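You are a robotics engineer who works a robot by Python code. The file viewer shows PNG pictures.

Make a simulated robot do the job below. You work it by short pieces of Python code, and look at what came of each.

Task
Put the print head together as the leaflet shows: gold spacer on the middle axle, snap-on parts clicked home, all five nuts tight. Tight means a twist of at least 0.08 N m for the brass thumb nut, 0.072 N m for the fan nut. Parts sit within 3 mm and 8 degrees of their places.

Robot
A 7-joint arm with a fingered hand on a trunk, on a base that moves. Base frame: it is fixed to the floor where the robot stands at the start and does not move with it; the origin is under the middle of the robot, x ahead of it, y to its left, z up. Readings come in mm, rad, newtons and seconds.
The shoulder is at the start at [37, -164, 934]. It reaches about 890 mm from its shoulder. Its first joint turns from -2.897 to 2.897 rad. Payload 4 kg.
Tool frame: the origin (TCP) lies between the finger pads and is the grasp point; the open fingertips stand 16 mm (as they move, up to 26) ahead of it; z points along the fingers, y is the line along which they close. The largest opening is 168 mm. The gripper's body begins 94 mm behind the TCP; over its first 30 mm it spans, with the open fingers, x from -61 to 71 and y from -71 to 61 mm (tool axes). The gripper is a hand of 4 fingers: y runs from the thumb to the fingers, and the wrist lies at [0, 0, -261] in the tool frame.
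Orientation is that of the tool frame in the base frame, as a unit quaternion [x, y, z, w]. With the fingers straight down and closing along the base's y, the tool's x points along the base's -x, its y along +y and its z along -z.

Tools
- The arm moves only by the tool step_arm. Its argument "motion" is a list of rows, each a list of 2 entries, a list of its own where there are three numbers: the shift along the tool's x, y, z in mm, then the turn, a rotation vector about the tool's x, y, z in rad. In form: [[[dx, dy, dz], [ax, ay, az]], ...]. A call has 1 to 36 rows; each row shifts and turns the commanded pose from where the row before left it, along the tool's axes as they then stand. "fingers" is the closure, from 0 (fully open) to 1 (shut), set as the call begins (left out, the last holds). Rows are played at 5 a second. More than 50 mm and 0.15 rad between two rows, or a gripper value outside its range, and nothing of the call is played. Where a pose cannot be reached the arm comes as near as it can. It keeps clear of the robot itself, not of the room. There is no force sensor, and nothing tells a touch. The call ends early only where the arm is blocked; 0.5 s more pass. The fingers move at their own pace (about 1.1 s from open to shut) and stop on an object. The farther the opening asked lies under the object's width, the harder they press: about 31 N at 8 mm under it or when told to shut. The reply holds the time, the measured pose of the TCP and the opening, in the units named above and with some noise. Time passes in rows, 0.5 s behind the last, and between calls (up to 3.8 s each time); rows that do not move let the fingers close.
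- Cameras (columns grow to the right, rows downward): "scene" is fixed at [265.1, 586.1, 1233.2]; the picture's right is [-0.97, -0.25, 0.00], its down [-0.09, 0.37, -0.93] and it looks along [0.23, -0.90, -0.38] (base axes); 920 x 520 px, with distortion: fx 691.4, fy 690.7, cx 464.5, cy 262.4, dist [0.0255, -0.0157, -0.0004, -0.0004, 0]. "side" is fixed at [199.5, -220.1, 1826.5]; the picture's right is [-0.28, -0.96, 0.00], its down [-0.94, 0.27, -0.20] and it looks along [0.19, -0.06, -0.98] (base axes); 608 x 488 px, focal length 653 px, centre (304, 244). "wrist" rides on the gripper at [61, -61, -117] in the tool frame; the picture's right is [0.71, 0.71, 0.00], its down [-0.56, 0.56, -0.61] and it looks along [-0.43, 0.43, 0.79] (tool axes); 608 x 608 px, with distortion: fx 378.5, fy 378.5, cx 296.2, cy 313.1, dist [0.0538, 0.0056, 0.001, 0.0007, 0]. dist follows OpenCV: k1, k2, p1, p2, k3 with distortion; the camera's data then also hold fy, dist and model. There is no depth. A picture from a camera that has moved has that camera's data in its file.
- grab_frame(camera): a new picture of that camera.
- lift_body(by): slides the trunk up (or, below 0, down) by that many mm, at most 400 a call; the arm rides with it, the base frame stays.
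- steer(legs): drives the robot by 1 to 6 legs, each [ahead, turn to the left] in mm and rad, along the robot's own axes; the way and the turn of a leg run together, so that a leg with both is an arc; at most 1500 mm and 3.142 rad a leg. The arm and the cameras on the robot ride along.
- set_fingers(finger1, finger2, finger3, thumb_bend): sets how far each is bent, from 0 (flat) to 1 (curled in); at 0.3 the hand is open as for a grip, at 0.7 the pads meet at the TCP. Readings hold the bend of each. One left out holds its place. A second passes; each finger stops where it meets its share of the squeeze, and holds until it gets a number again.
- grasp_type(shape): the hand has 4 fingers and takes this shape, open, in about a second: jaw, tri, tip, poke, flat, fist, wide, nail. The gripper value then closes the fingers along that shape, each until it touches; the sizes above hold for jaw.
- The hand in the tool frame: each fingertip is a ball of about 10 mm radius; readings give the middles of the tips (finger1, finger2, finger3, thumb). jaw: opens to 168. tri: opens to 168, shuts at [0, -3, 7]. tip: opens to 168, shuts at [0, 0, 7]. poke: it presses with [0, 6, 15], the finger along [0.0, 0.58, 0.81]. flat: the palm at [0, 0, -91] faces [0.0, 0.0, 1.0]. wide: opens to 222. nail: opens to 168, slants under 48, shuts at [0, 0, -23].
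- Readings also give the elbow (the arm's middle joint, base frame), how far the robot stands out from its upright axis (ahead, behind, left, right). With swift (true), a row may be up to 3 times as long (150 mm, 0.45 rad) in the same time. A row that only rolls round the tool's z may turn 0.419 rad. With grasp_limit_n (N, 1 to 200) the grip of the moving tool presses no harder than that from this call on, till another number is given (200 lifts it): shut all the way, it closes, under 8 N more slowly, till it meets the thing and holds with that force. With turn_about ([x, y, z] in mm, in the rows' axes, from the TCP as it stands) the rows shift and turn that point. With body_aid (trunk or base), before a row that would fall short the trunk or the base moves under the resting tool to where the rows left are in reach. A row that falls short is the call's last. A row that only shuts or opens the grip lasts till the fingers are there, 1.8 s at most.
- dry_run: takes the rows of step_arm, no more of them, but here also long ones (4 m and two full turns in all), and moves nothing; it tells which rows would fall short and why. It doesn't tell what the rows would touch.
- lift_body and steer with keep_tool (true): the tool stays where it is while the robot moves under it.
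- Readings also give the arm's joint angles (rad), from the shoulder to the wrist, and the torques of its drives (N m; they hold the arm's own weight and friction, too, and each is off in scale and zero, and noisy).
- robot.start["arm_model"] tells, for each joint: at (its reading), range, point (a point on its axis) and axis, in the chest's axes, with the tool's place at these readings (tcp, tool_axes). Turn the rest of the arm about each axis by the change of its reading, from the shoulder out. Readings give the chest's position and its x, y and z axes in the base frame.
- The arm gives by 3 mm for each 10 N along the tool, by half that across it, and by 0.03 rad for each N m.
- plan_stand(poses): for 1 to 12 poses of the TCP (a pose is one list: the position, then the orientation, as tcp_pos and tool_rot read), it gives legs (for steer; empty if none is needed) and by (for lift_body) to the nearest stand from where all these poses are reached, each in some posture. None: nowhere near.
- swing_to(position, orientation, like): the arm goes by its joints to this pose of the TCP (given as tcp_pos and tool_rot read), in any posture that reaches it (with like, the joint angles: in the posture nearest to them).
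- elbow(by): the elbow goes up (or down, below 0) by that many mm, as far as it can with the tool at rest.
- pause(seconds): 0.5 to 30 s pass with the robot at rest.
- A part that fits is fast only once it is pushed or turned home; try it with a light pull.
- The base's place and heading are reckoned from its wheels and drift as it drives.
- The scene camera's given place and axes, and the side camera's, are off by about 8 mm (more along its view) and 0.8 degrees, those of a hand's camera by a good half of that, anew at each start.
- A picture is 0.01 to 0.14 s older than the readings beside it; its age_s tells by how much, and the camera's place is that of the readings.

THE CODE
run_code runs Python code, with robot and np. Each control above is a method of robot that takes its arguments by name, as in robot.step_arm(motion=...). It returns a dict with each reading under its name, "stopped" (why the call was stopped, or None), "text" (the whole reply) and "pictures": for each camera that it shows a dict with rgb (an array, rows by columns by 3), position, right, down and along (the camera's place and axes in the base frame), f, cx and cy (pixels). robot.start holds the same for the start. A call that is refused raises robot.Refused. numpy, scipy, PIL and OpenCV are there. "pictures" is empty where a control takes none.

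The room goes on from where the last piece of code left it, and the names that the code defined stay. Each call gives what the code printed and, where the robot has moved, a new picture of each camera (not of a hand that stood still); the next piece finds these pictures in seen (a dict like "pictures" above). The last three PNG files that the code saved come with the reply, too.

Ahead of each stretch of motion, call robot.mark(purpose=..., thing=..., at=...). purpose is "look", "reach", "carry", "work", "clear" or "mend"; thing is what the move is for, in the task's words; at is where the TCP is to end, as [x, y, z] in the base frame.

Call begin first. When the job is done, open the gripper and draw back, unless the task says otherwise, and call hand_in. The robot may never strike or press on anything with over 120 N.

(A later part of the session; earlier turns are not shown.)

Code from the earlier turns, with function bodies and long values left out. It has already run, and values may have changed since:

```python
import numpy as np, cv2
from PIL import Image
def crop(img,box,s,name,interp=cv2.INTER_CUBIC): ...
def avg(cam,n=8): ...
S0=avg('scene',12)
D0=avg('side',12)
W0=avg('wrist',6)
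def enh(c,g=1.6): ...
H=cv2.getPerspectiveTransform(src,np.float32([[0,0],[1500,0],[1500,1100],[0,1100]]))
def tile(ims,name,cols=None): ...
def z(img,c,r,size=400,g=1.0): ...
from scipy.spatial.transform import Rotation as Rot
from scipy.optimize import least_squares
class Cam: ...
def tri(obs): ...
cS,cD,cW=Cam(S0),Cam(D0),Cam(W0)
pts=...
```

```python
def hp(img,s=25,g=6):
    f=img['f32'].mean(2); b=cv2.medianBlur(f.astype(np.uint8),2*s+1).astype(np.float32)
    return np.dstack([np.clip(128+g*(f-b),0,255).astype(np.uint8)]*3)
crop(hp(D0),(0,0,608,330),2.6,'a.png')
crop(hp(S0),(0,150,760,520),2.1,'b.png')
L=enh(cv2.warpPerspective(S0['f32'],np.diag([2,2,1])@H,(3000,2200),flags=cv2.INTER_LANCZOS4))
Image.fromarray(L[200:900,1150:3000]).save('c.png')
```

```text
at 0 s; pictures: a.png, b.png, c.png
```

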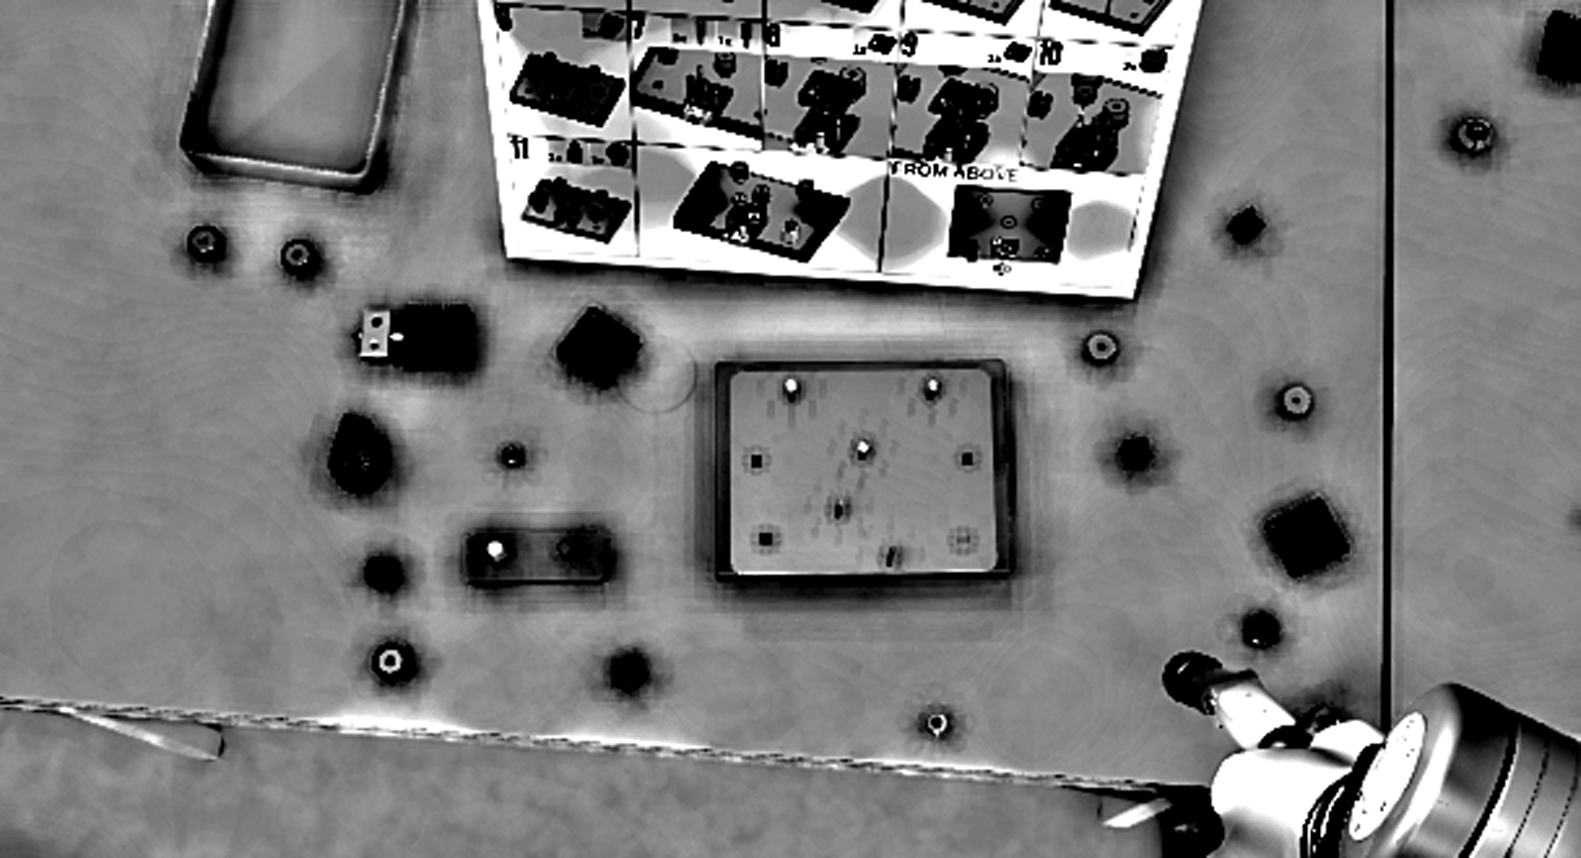

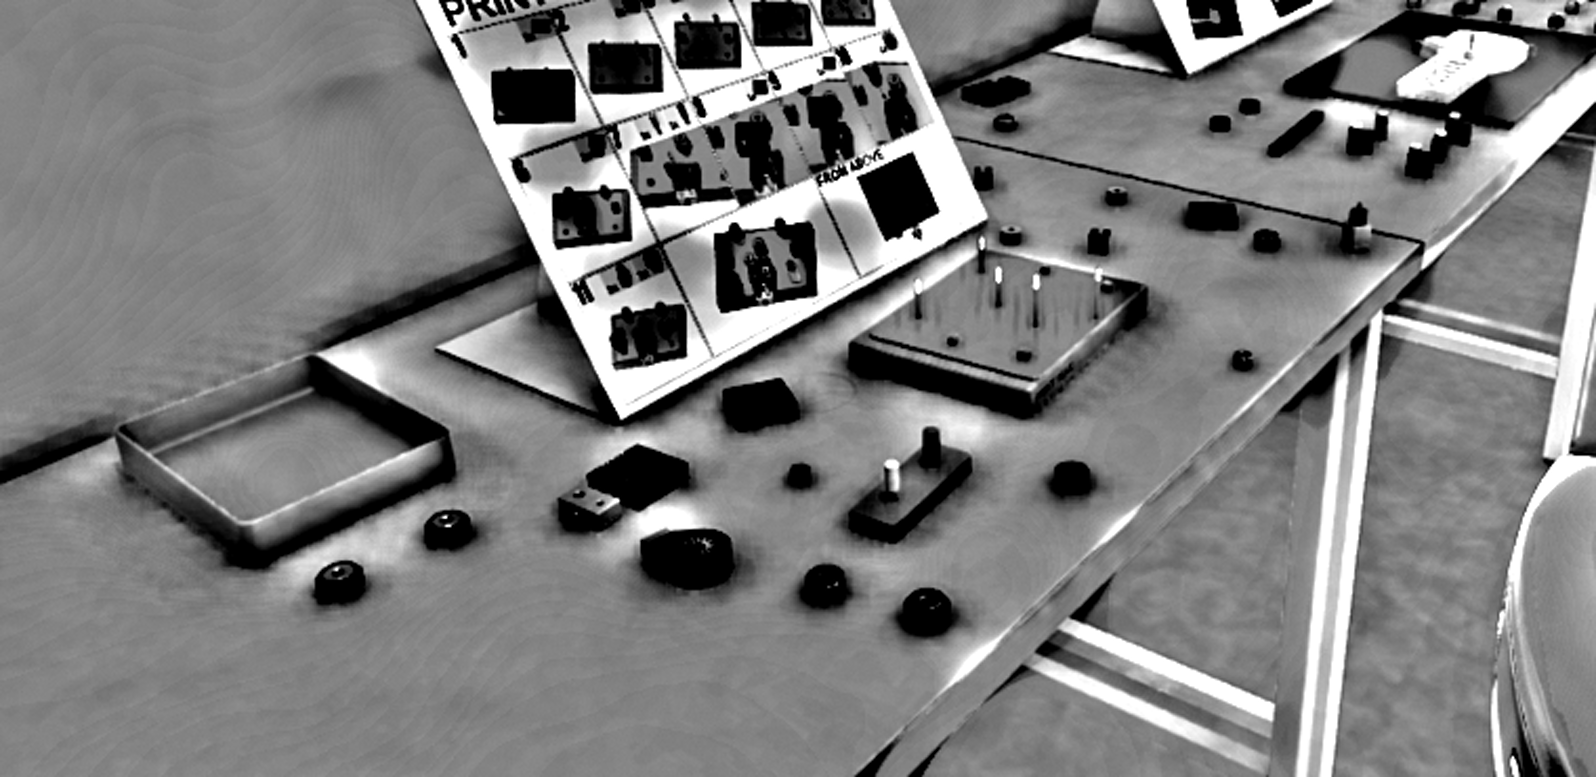

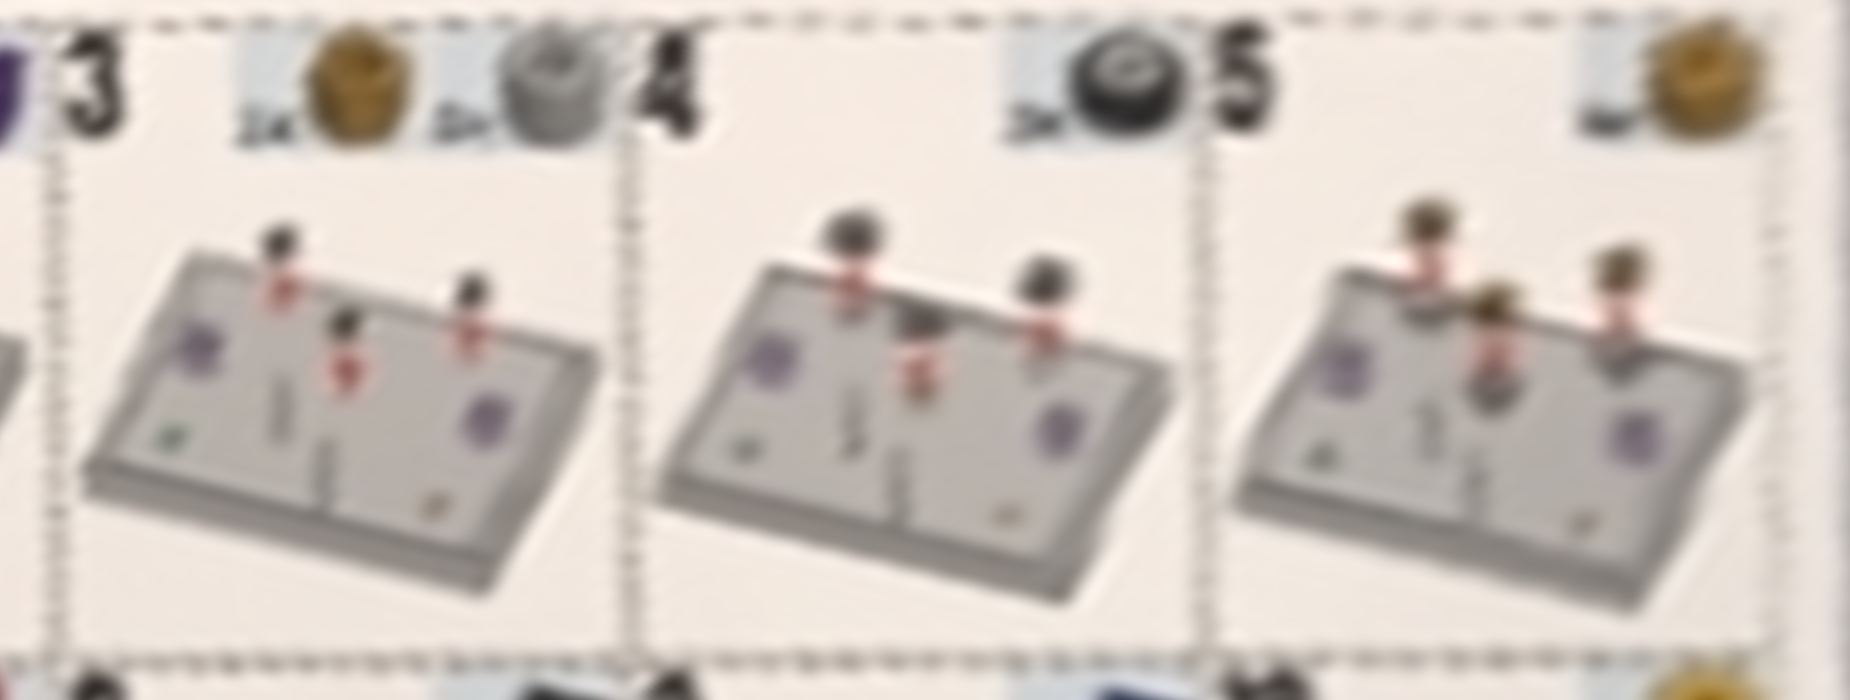

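```python
# rough bundle adjustment of the three start views
def pert(c,p): return c.copy(R=Rot.from_rotvec(p[:3]).as_matrix()@c.R,t=c.t+p[3:6])
names=list(pts); extra={'leafL':((294.5,350),(195.3,99.3),(198.5,445.5)),'leafR':((470,254),(436,114),None),'clipA':((523.3,261),(437,173.8),None),'ynut':((531.8,240.5),(498.5,154),None),'bnut':((603.3,262),(485,242),None),'wheel1':((161.5,423.5),(79,93),(252,492.5))}
allp={**pts,**extra}; names=list(allp)
def res(x):
    cs=[pert(cS,x[0:6]),pert(cD,x[6:12]),pert(cW,x[12:18])]; X=x[18:].reshape(-1,3); r=[]
    for i,n in enumerate(names):
        for c,uv in zip(cs,allp[n]):
            if uv is not None: r+=list((c.proj(X[i])-uv)/0.6)
    for k,(sr,st) in enumerate([(0.008,5),(0.008,5),(0.005,3)]): r+=list(x[6*k:6*k+3]/sr)+list(x[6*k+3:6*k+6]/st)
    Z=dict(zip(names,X[:,2]))
    r+=[(Z['purpL']-Z[k])/0.5 for k in ('purpR','green','orange')]+[(Z['leafL']-Z['leafR'])/.5,(Z['nut1']-Z['bnut'])/.7,(Z['wheel1']-Z['wheel3'])/.7]
    return np.array(r)
x0=np.concatenate([np.zeros(18)]+[tri([(cS,allp[n][0]),(cD,allp[n][1])])[0] for n in names])
sol=least_squares(res,x0); print(sol.cost,sol.x[:18].reshape(3,6)*[57.3,57.3,57.3,1,1,1])
for n,X in zip(names,sol.x[18:].reshape(-1,3)): print(n,X)
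cS1,cD1=pert(cS,sol.x[:6]),pert(cD,sol.x[6:12])
zt=sol.x[18:].reshape(-1,3)[names.index('leafL'),2]; print('table',zt)
side={'clipA':((437,174),18),'clipB':((479.5,86.5),18),'gsp':((360.5,278),10),'gold':((197,175.5),10),'wh1':((79,93),10),'wh2':((115,98.7),10),'wh3':((150.5,254.5),10),'bn1':((241.3,258.4),10),'bn2':((146.5,220),10),'bn3':((485,242),10),'hot':((167.5,130),12),'fan':((230,133.5),10),'guard':((503,206.5),8),'yn1':((423.5,133.7),10),'yn2':((498.5,154),10),'white':((191,211.5),35),'red':((217.7,211.5),35),'blower':((137.5,177),15),'probe':((513,277),40),
'axL':((304.3,148.5),55),'axR':((359,148.5),55),'axM':((332,172),55)}
MAP={k:cD1.onz(np.array(v[0]),zt+v[1]) for k,v in side.items()}
for k,v in MAP.items(): print(k,v)
R0=np.diag([-1.,1,-1])
def Ryaw(deg): return Rot.from_euler('z',deg,degrees=True).as_matrix()@R0
p0=np.array([175.3,-432.2,1053.5])
d=robot.dry_run(motion=[[list(R0.T@(MAP['clipA']+[0,0,10]-p0)),[0,0,0]]]); print(d)
d=robot.dry_run(motion=[[list(R0.T@(MAP['wh1']+[0,0,10]-p0)),[0,0,0]]]); print(d)
```

```text
11.91652807431645 [[ 0.56 -0.37  0.27  3.88 -2.56 -6.78]
 [ 0.27  0.08  0.   -3.61  2.78  3.12]
 [ 0.47 -0.25  0.08 -0.1  -0.08  1.32]]
purpL [ 514.53 -282.45  773.04]
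purpR [ 477.38 -414.76  773.  ]
green [ 462.35 -274.07  773.01]
orange [ 426.37 -395.15  773.22]
gsp [ 320.02 -347.26  751.85]
nut1 [ 407.43 -165.66  754.44]
wheel3 [456.87 -21.28 753.99]
leafL [ 707.69 -161.49  751.18]
leafR [ 560.27 -559.99  751.11]
clipA [ 454.35 -524.17  761.18]
ynut [ 458.7  -638.01  757.2 ]
bnut [ 319.61 -565.57  754.73]
wheel1 [774.07  31.38 753.61]
table 751.1798043362306
clipA [ 451.69 -521.77  769.18]
clipB [ 581.15 -642.97  769.18]
gsp [ 319.46 -346.04  761.18]
gold [ 566.22 -130.84  761.18]
wh1 [770.23  30.06 761.18]
wh2 [742.03 -28.11 761.18]
wh3 [455.35 -22.3  761.18]
bn1 [ 406.49 -165.71  761.18]
bn2 [514.63 -29.78 761.18]
bn3 [ 319.03 -563.2   761.18]
hot [ 659.15 -102.51  763.18]
fan [ 623.35 -204.44  761.18]
guard [ 368.5  -613.3   759.18]
yn1 [ 528.88 -524.79  761.18]
yn2 [ 457.84 -636.45  761.18]
white [ 500.53 -107.96  786.18]
red [ 488.15 -150.18  786.18]
blower [590.37 -33.61 766.18]
probe [ 248.87 -577.52  791.18]
axL [ 545.7  -315.64  806.18]
axR [ 520.34 -402.    806.18]
axM [ 494.25 -347.76  806.18]
{'stopped': None, 'text': 'every row is in reach\nfingertips at the last pose, as now bent (base frame): [[359.0, -521.0, 772.0], [452.0, -428.0, 772.0], [545.0, -521.0, 772.0], [452.0, -614.0, 772.0]]', 'every row is in reach': '', 'fingertips at the last pose, as now bent (base frame)': [[359.0, -521.0, 772.0], [452.0, -428.0, 772.0], [545.0, -521.0, 772.0], [452.0, -614.0, 772.0]], 'pictures': {}}
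{'stopped': None, 'text': 'every row is in reach\nfingertips at the last pose, as now bent (base frame): [[677.0, 31.0, 764.0], [770.0, 124.0, 764.0], [863.0, 31.0, 764.0], [770.0, -62.0, 764.0]]', 'every row is in reach': '', 'fingertips at the last pose, as now bent (base frame)': [[677.0, 31.0, 764.0], [770.0, 124.0, 764.0], [863.0, 31.0, 764.0], [770.0, -62.0, 764.0]], 'pictures': {}}
at 0 s; pictures: scene, wrist, side
```

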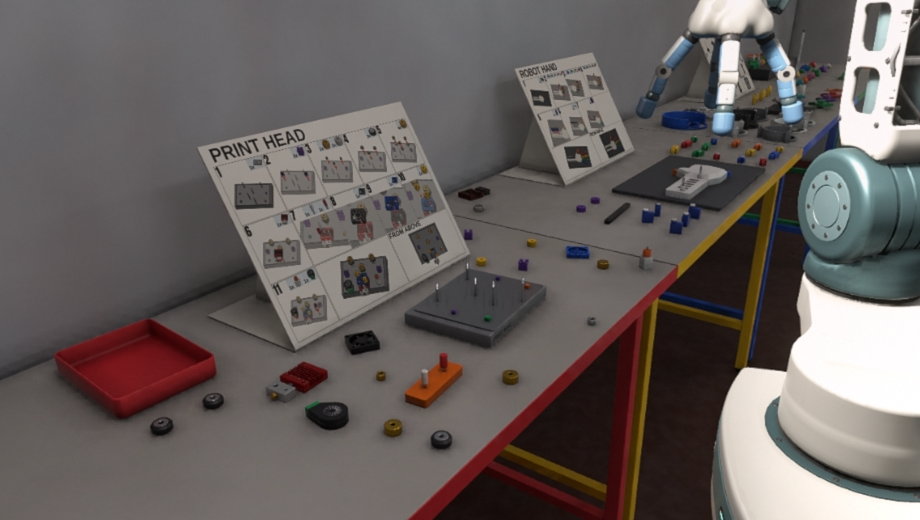

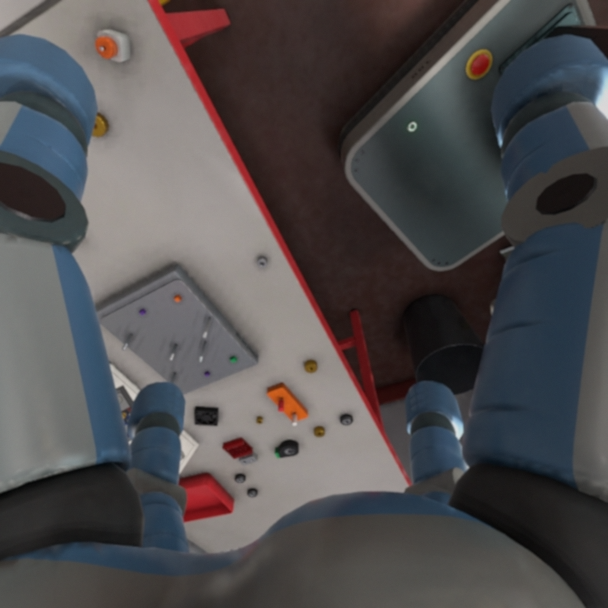

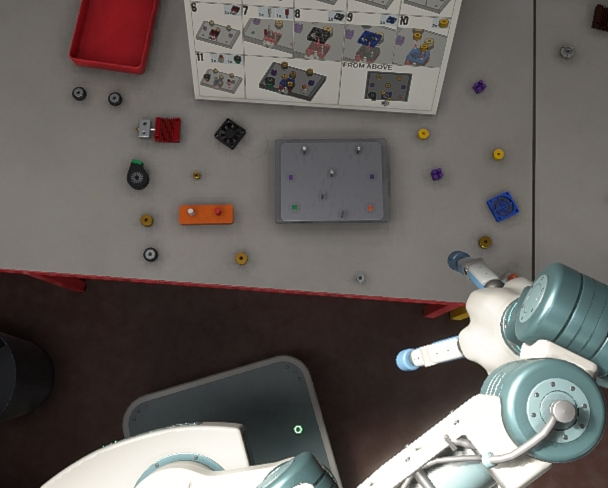

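```python
import pickle
CMD={'p':p0.copy(),'R':R0.copy()}
LOG=[]   # every reply
def yaw_of(R): return np.degrees(np.arctan2(-R[0,1],R[1,1]))
def show(r,full=False):
    R=Rot.from_quat(r['tool_rot']).as_matrix(); p=np.array(r['tcp_pos'])
    e=Rot.from_matrix(R@CMD['R'].T).as_rotvec()
    print('t',r['time_s'],'tcp',p,'-cmd',p-CMD['p'],'rot err mrad',e*1e3,'yaw %.1f'%yaw_of(R),'w',r['grip_width'],'stop',r['stopped'])
    print('  q',np.round(r['joint angles'],3).tolist(),'tau',r['joint torques'])
    print('  tips',r['fingertips'],'bend',r['bend'],'chest',r['chest position'])
    if full or r['stopped']: print(r['text'])
def rows_from(poses):
    p,R=CMD['p'].copy(),CMD['R'].copy(); rows=[]
    for p2,R2 in poses:
        rows.append([[float(v) for v in R.T@(np.array(p2)-p)],[float(v) for v in Rot.from_matrix(R.T@R2).as_rotvec()]]); p,R=np.array(p2,float),R2
    return rows
def play(poses,quiet=False,**kw):
    rows=rows_from(poses)
    r=robot.step_arm(motion=rows,**kw)
    CMD['p'],CMD['R']=np.array(poses[-1][0],float),poses[-1][1]
    LOG.append({'cmd':(CMD['p'].copy(),CMD['R'].copy()),'r':{k:v for k,v in r.items() if k!='pictures'}})
    if not quiet or r['stopped']: show(r)
    return r
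YAW={'v':0.0}
def path(wps,yaw=None,v=42,w=0.14,rc=25,nmin=1,yawspan=(0,1)):
    """polyline with rounded corners, eased; yaw blends over part of the way"""
    pts=[CMD['p']]+[np.array(q,float) for q in wps]; dense=[pts[0]]
    for i in range(1,len(pts)-1):
        a,b,c=pts[i-1],pts[i],pts[i+1]; la,lc=np.linalg.norm(b-a),np.linalg.norm(c-b); k=min(rc,la*.5,lc*.5)
        s,e=b+(a-b)/la*k,b+(c-b)/lc*k
        dense+=[(1-t)**2*s+2*t*(1-t)*b+t*t*e for t in np.linspace(0,1,9)]
    dense.append(pts[-1]); dense=np.array(dense); s=np.r_[0,np.cumsum(np.linalg.norm(np.diff(dense,axis=0),axis=1))]
    y0=YAW['v']; y1=y0 if yaw is None else yaw
    n=nmin
    while True:
        sp=np.minimum(1,np.minimum(np.arange(1,n+1)/2.5,np.arange(n,0,-1)/3.0)); u=np.cumsum(sp)/sp.sum()
        P=np.stack([np.interp(u*s[-1],s,dense[:,k]) for k in range(3)],1) if s[-1]>1e-9 else np.tile(pts[0],(n,1))
        Y=y0+(y1-y0)*np.clip((u-yawspan[0])/(yawspan[1]-yawspan[0]),0,1)
        if np.linalg.norm(np.diff(np.vstack([pts[0],P]),axis=0),axis=1).max()<=v and np.radians(np.abs(np.diff(np.r_[y0,Y])).max())<=w: break
        n+=1
    return [(P[i],Ryaw(Y[i])) for i in range(n)],y1
def go(wps,yaw=None,v=42,w=0.14,rc=25,nmin=1,yawspan=(0,1),**kw):
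    poses,y1=path(wps,yaw,v,w,rc,nmin,yawspan)
    while len(poses)>36:
        r=play(poses[:36],**kw); poses=poses[36:]
        if r['stopped']: return r
    r=play(poses,**kw); YAW['v']=y1
    return r
SH={}
def shot(name,cams=('wrist',),n=3):
    SH[name]={c:avg(c,n) for c in cams}; SH[name]['log']=LOG[-1] if LOG else None
    return SH[name]
SH['start']={'wrist':W0,'scene':S0,'side':D0,'log':{'cmd':(p0.copy(),R0.copy()),'r':{k:v for k,v in robot.start.items() if k!='pictures'}}}
robot.mark(purpose='reach',thing='first purple clip',at=[452,-522,772])
r=go([[395,-503,900]])
print(r['text']); print({k:(v['position'],v['age_s']) for k,v in r['pictures'].items()})
s=shot('a1',('wrist','side'),4); print(s['wrist']['position'],s['wrist']['right'],s['wrist']['along'])
crop(enh(s['wrist']['f32'],1.2),(0,0,608,608),2,'a.png',cv2.INTER_LANCZOS4)
```

```text
t 2.5 tcp [ 393.7 -502.1  897.6] -cmd [-1.3  0.9 -2.4] rot err mrad [0. 0. 0.] yaw -0.0 w 168.1 stop None
  q [1.559, -0.768, 0.648, 1.194, 0.0, 1.302, -2.36] tau [0.68, -0.66, -15.37, -6.1, 0.09, -0.18, -0.02]
  tips [[93.5, -0.6, 7.4], [0.0, 92.4, 7.2], [-92.6, -0.1, 6.8], [-0.4, -92.7, 6.8]] bend [0.3, 0.3, 0.3, 0.3] chest [0.2, -0.7, 1014.2]
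time_s: 2.5
tcp_pos: [393.7, -502.1, 897.6]
tool_rot: [0.0, 1.0, 0.0, 0.0]
grip_width: 168.1
shape: jaw
bend: [0.3, 0.3, 0.3, 0.3]
fingertips: [[93.5, -0.6, 7.4], [0.0, 92.4, 7.2], [-92.6, -0.1, 6.8], [-0.4, -92.7, 6.8]]
joint angles: [1.559, -0.768, 0.648, 1.194, 0.0, 1.302, -2.36]
joint torques: [0.68, -0.66, -15.37, -6.1, 0.09, -0.18, -0.02]
elbow: [192.8, -298.0, 1201.5]
joints allow a turn about the tool's z of: [5.585, -1.92]
trunk travel left (down, up): [-498.0, 92.0]
robot x, y, heading: [-0.4, -2.3, 0.001]
stands out: [499.0, 255.0, 267.0, 607.0]
chest position: [0.2, -0.7, 1014.2]
chest axes: [[1.0, 0.0, 0.0003], [0.0, 1.0, 0.0001], [-0.0003, -0.0001, 1.0]]
{}
[ 333.3 -563.1 1014.2] [-0.71  0.71  0.  ] [ 0.43  0.44 -0.79]
at 2 s; pictures: scene, wrist, side, a.png
```

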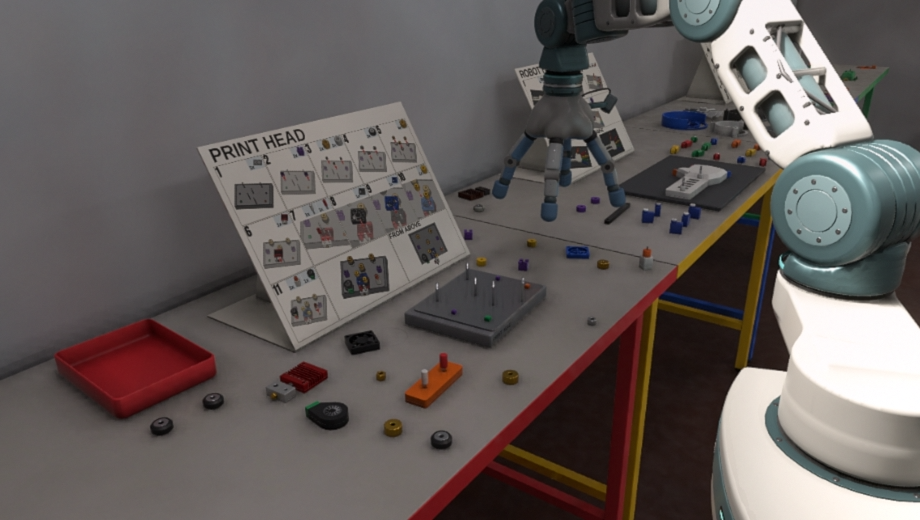

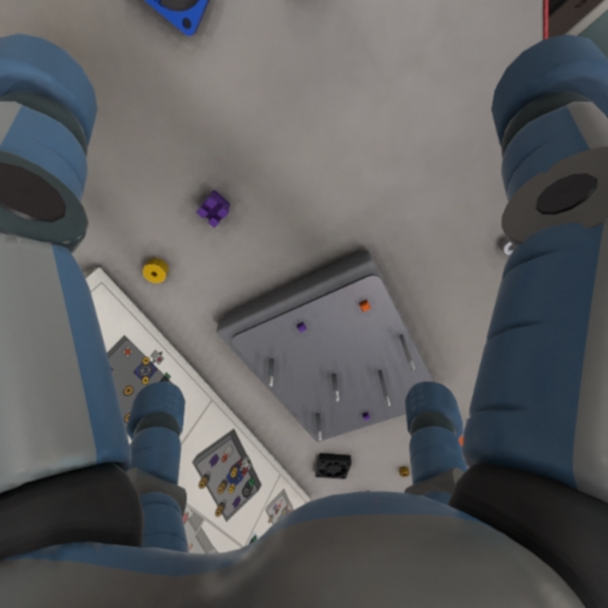

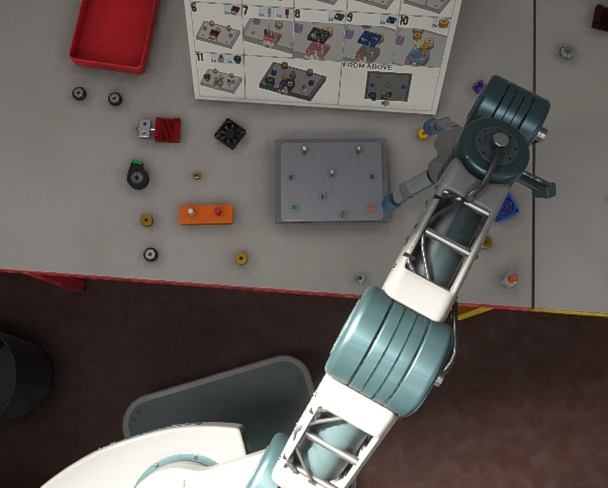

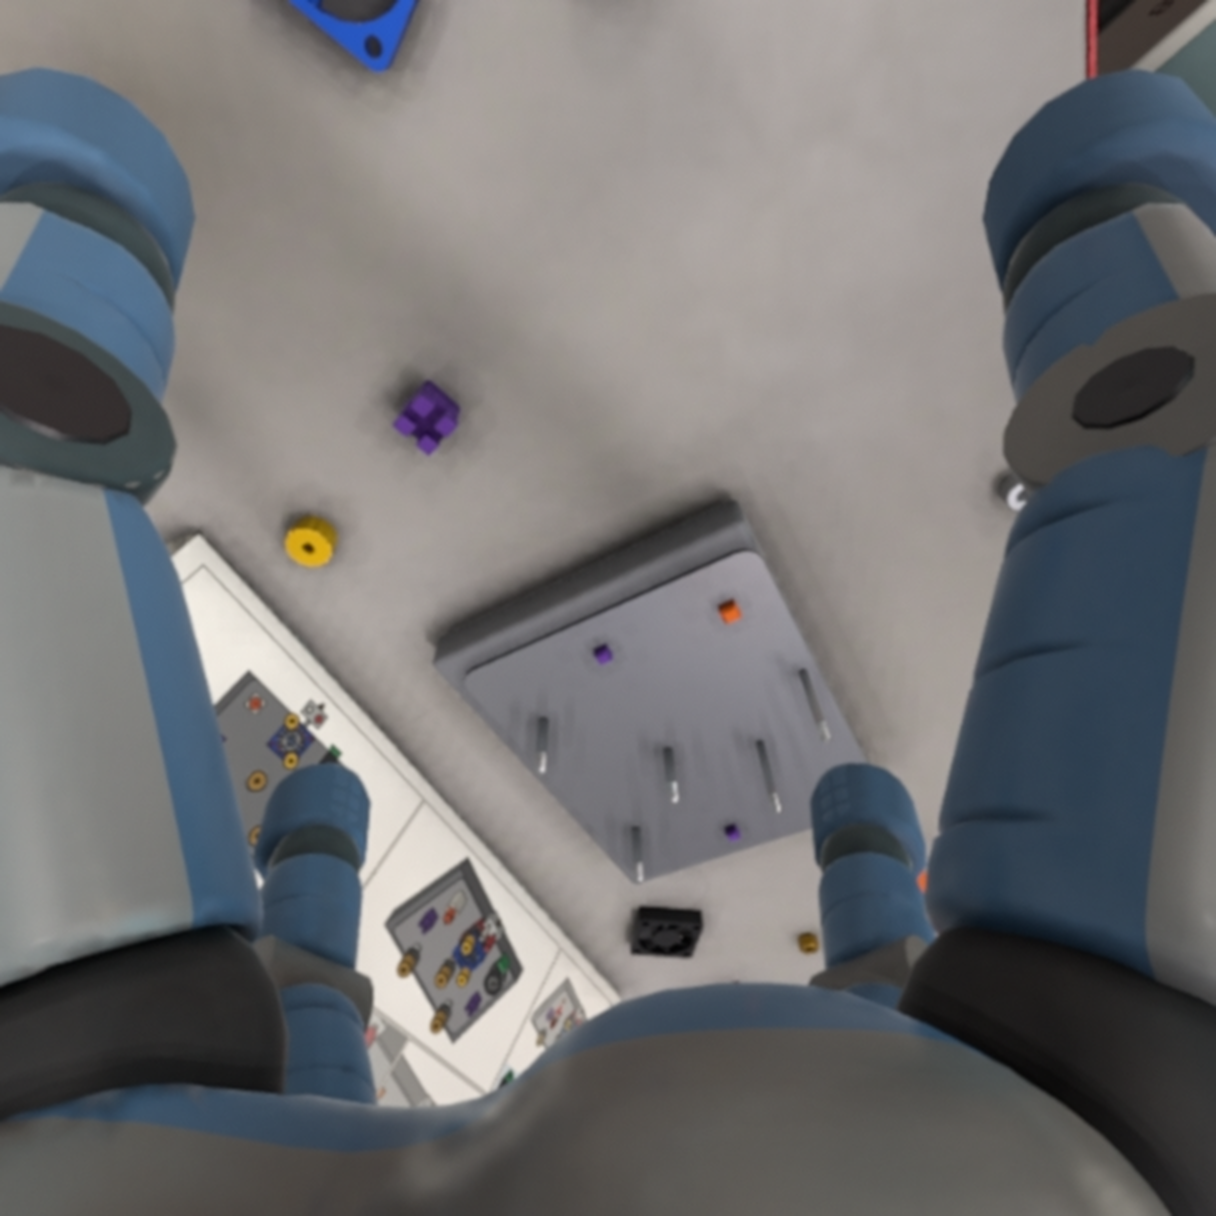

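```python
def ortho(img,cam,zz,c,half,size=600,ang=0,g=1.0,interp=cv2.INTER_CUBIC):
    """top view on plane z=zz; picture's up = base direction at azimuth ang (deg), right = ang-90"""
    img=img['f32'] if isinstance(img,dict) else img
    up=np.array([np.cos(np.radians(ang)),np.sin(np.radians(ang)),0]); rt=np.array([up[1],-up[0],0])
    a=(np.arange(size)-(size-1)/2)*2*half/size
    X=np.array([c[0],c[1],zz])+a[None,:,None]*rt-a[:,None,None]*up
    uv=cam.proj(X).astype(np.float32); uv[((X-cam.t)@cam.R[:,2])<1]=-10
    return enh(cv2.remap(img.astype(np.float32),uv[...,0],uv[...,1],interp),g)
tile([ortho(S0,cS1,752,(560,-380),650,800,-20,1.6),ortho(D0,cD1,752,(560,-380),650,800,-20,1.6)],'a.png')
w=SH['a1']['wrist']; c=Cam(w)
print(w['right'].tolist(),w['down'].tolist(),w['along'].tolist())
tile([ortho(w,c,769,(452,-522),25,700,0,1.5),z(w,(130,385),55,700,1.1)],'b.png')
Image.fromarray(z(w,(228,476),60,1000,1.2)).save('c.png')
```

```text
[-0.7073, 0.7069, 0.0007] [0.5577, 0.5575, 0.6149] [0.4343, 0.4353, -0.7886]
at 2 s; pictures: a.png, b.png, c.png
```

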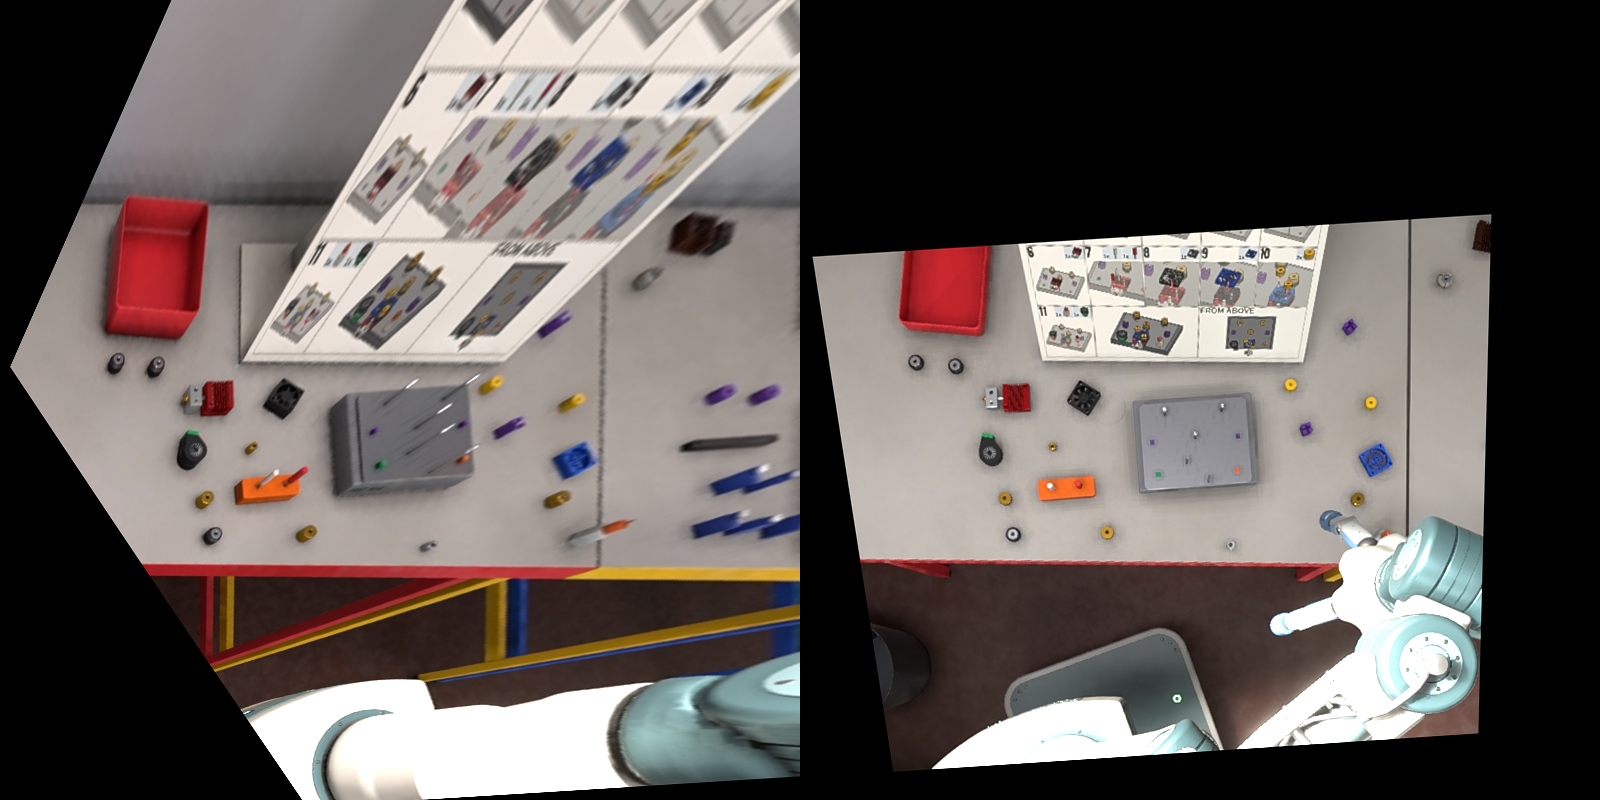

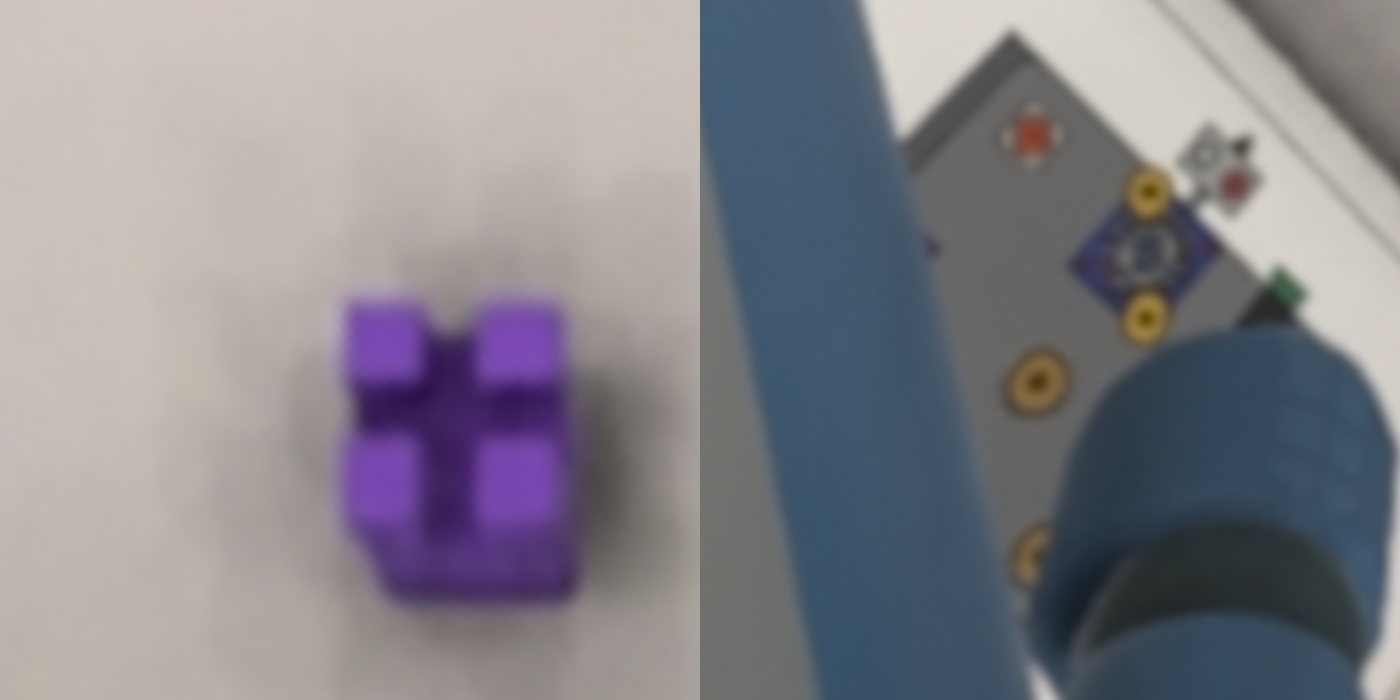

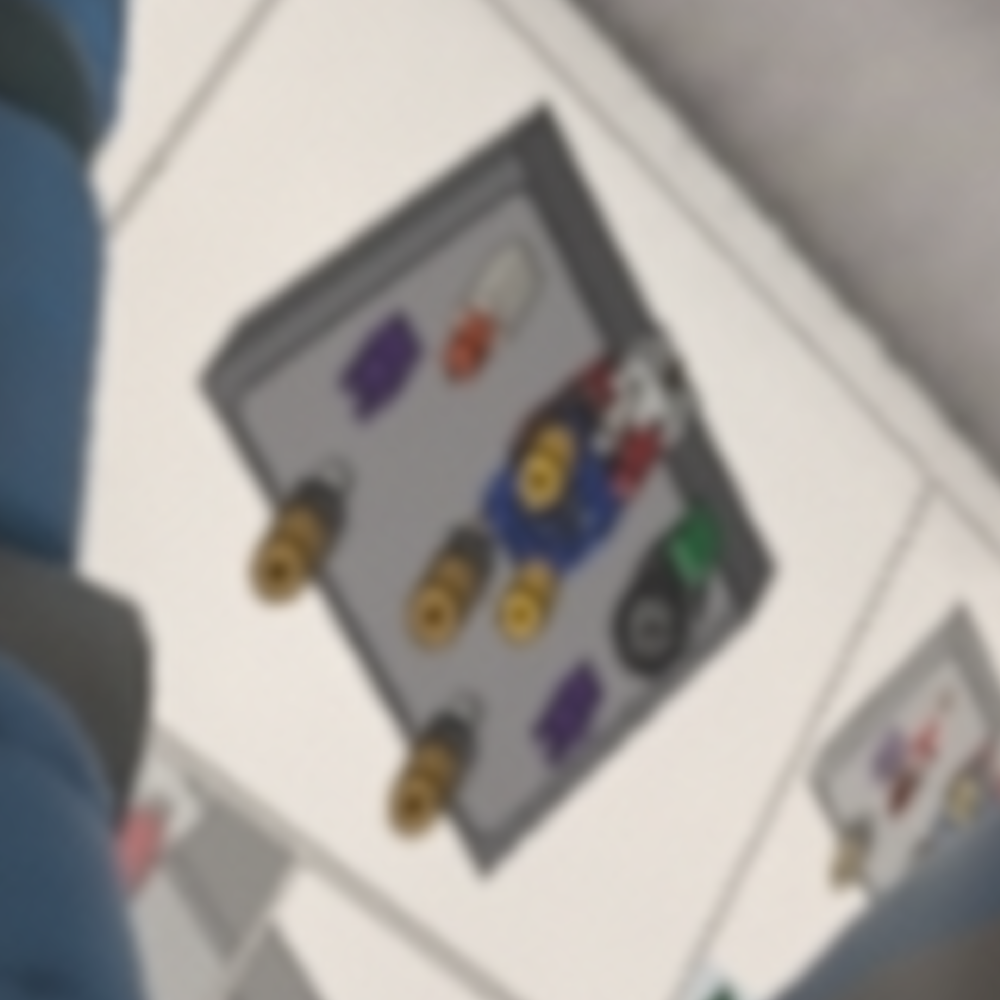

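```python
tile([z(W0,(300,470),130,800,1.3),z(hp(W0,12,8),(300,470),130,800)],'a.png')
d1=SH['a1']['side']
tile([enh(cv2.resize((d1['f32'][250:]/255)**0.5*255,None,fx=2.5,fy=2.5,interpolation=cv2.INTER_CUBIC),1.2),enh(cv2.resize((D0['f32'][250:]/255)**0.5*255,None,fx=2.5,fy=2.5,interpolation=cv2.INTER_CUBIC),1.2)],'b.png',1)
Image.fromarray(z((S0['f32']/255)**0.5*255,(640,380),150,1000,1.2)).save('c.png')
print(Cam(w).proj(MAP['gsp']))
```

```text
[514.77 256.56]
at 2 s; pictures: a.png, b.png, c.png
```

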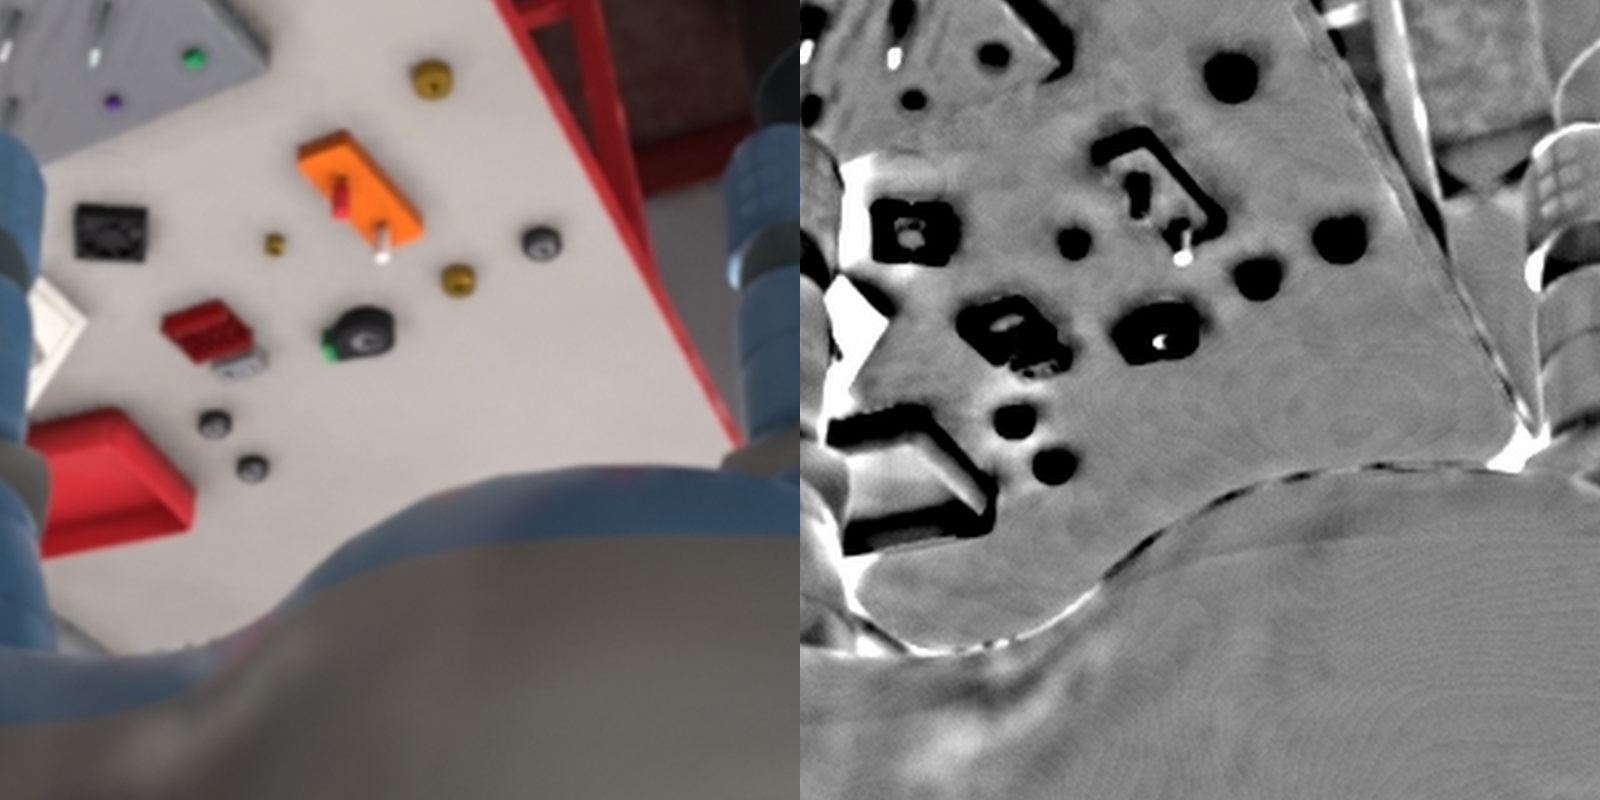

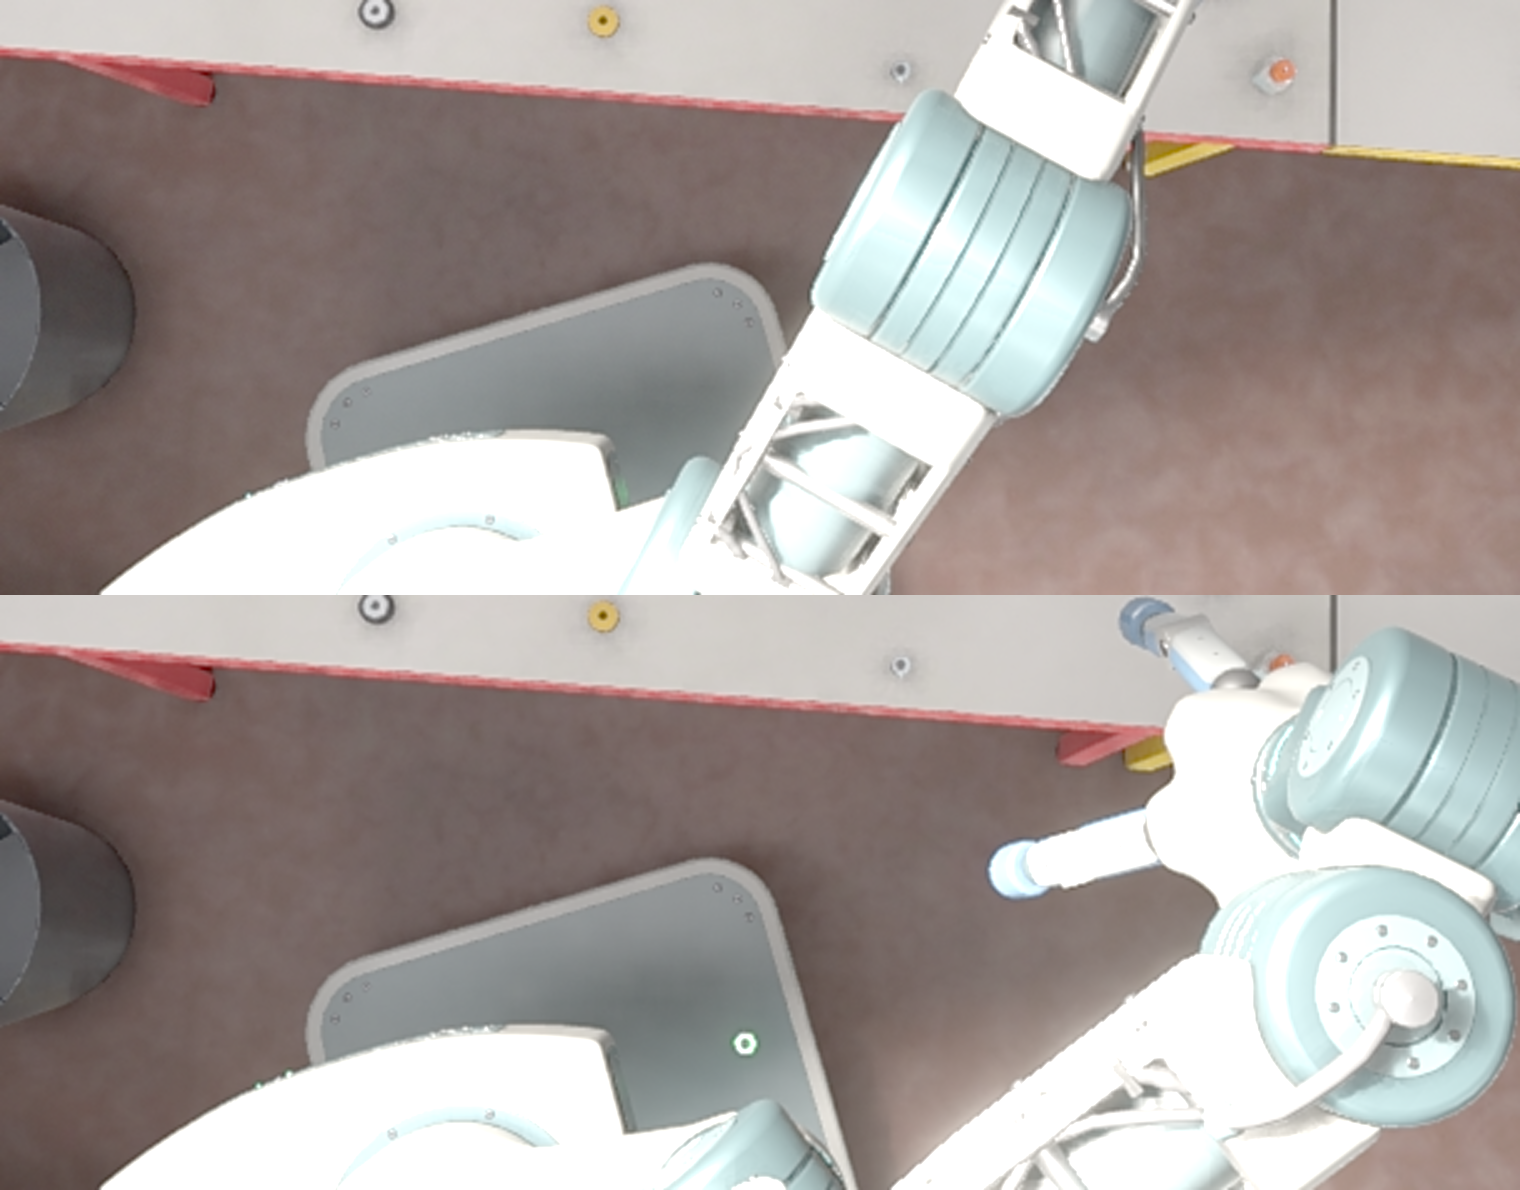

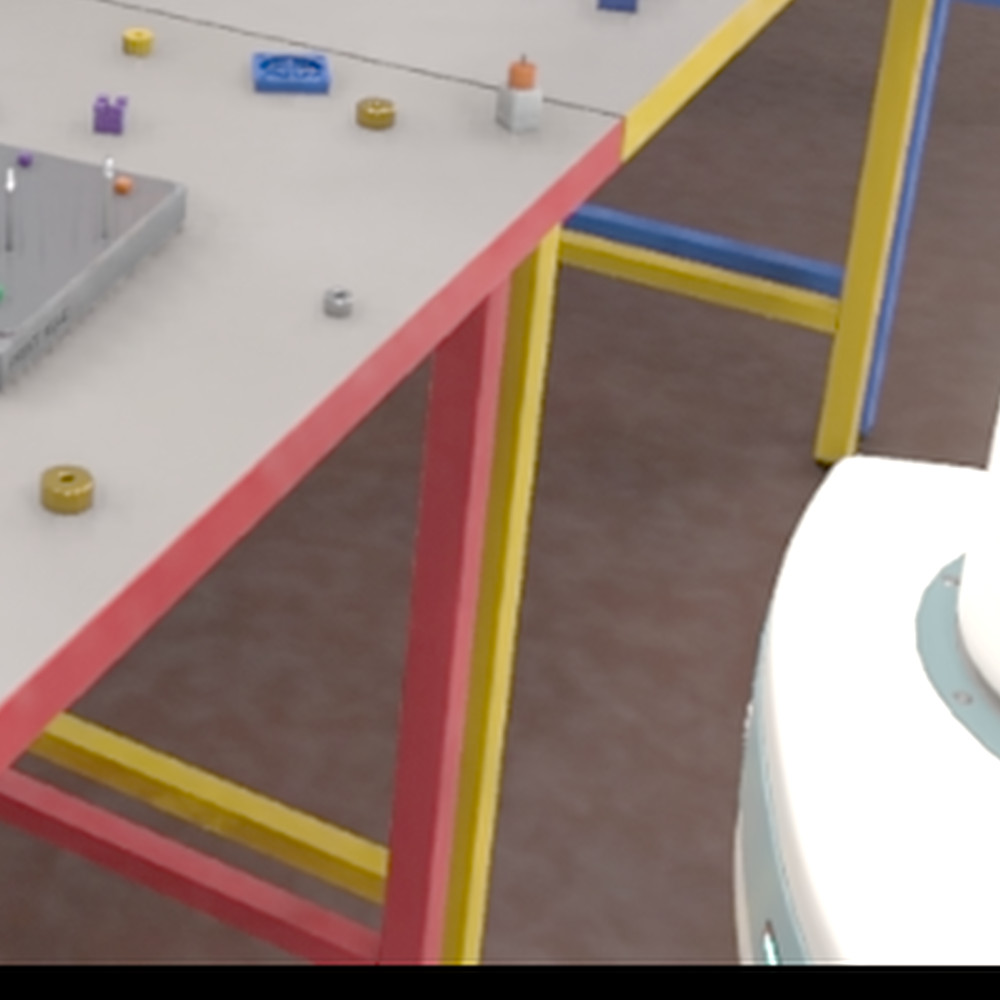

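```python
r=go([[447.5,-529,822]],yaw=-1,fingers=0.66)
s=shot('a2',('wrist','scene'),4); print(s['wrist']['position'],s['wrist']['right'].tolist(),s['wrist']['along'].tolist())
crop(enh(s['wrist']['f32'],1.3),(0,0,608,608),2,'a.png',cv2.INTER_LANCZOS4)
Image.fromarray(z(s['scene'],(523,215),70,1000,1.6)).save('b.png')
```

```text
t 3.7 tcp [ 444.9 -527.5  820.1] -cmd [-2.6  1.5 -1.9] rot err mrad [ 0.02  2.   -0.55] yaw -1.0 w 94.2 stop None
  q [1.405, -0.614, 0.915, 1.005, 0.007, 1.222, -2.349] tau [1.04, -0.41, -17.46, -6.06, 0.15, -0.15, -0.03]
  tips [[59.7, 0.6, 6.9], [0.6, 58.5, 7.0], [-59.0, 0.4, 6.7], [0.0, -53.7, 6.6]] bend [0.47, 0.47, 0.47, 0.49] chest [0.3, -0.6, 1014.3]
[ 384.  -587.2  936.3] [-0.6938, 0.7201, -0.0006] [0.4421, 0.4253, -0.7898]
at 4 s; pictures: scene, wrist, side, a.png, b.png
```

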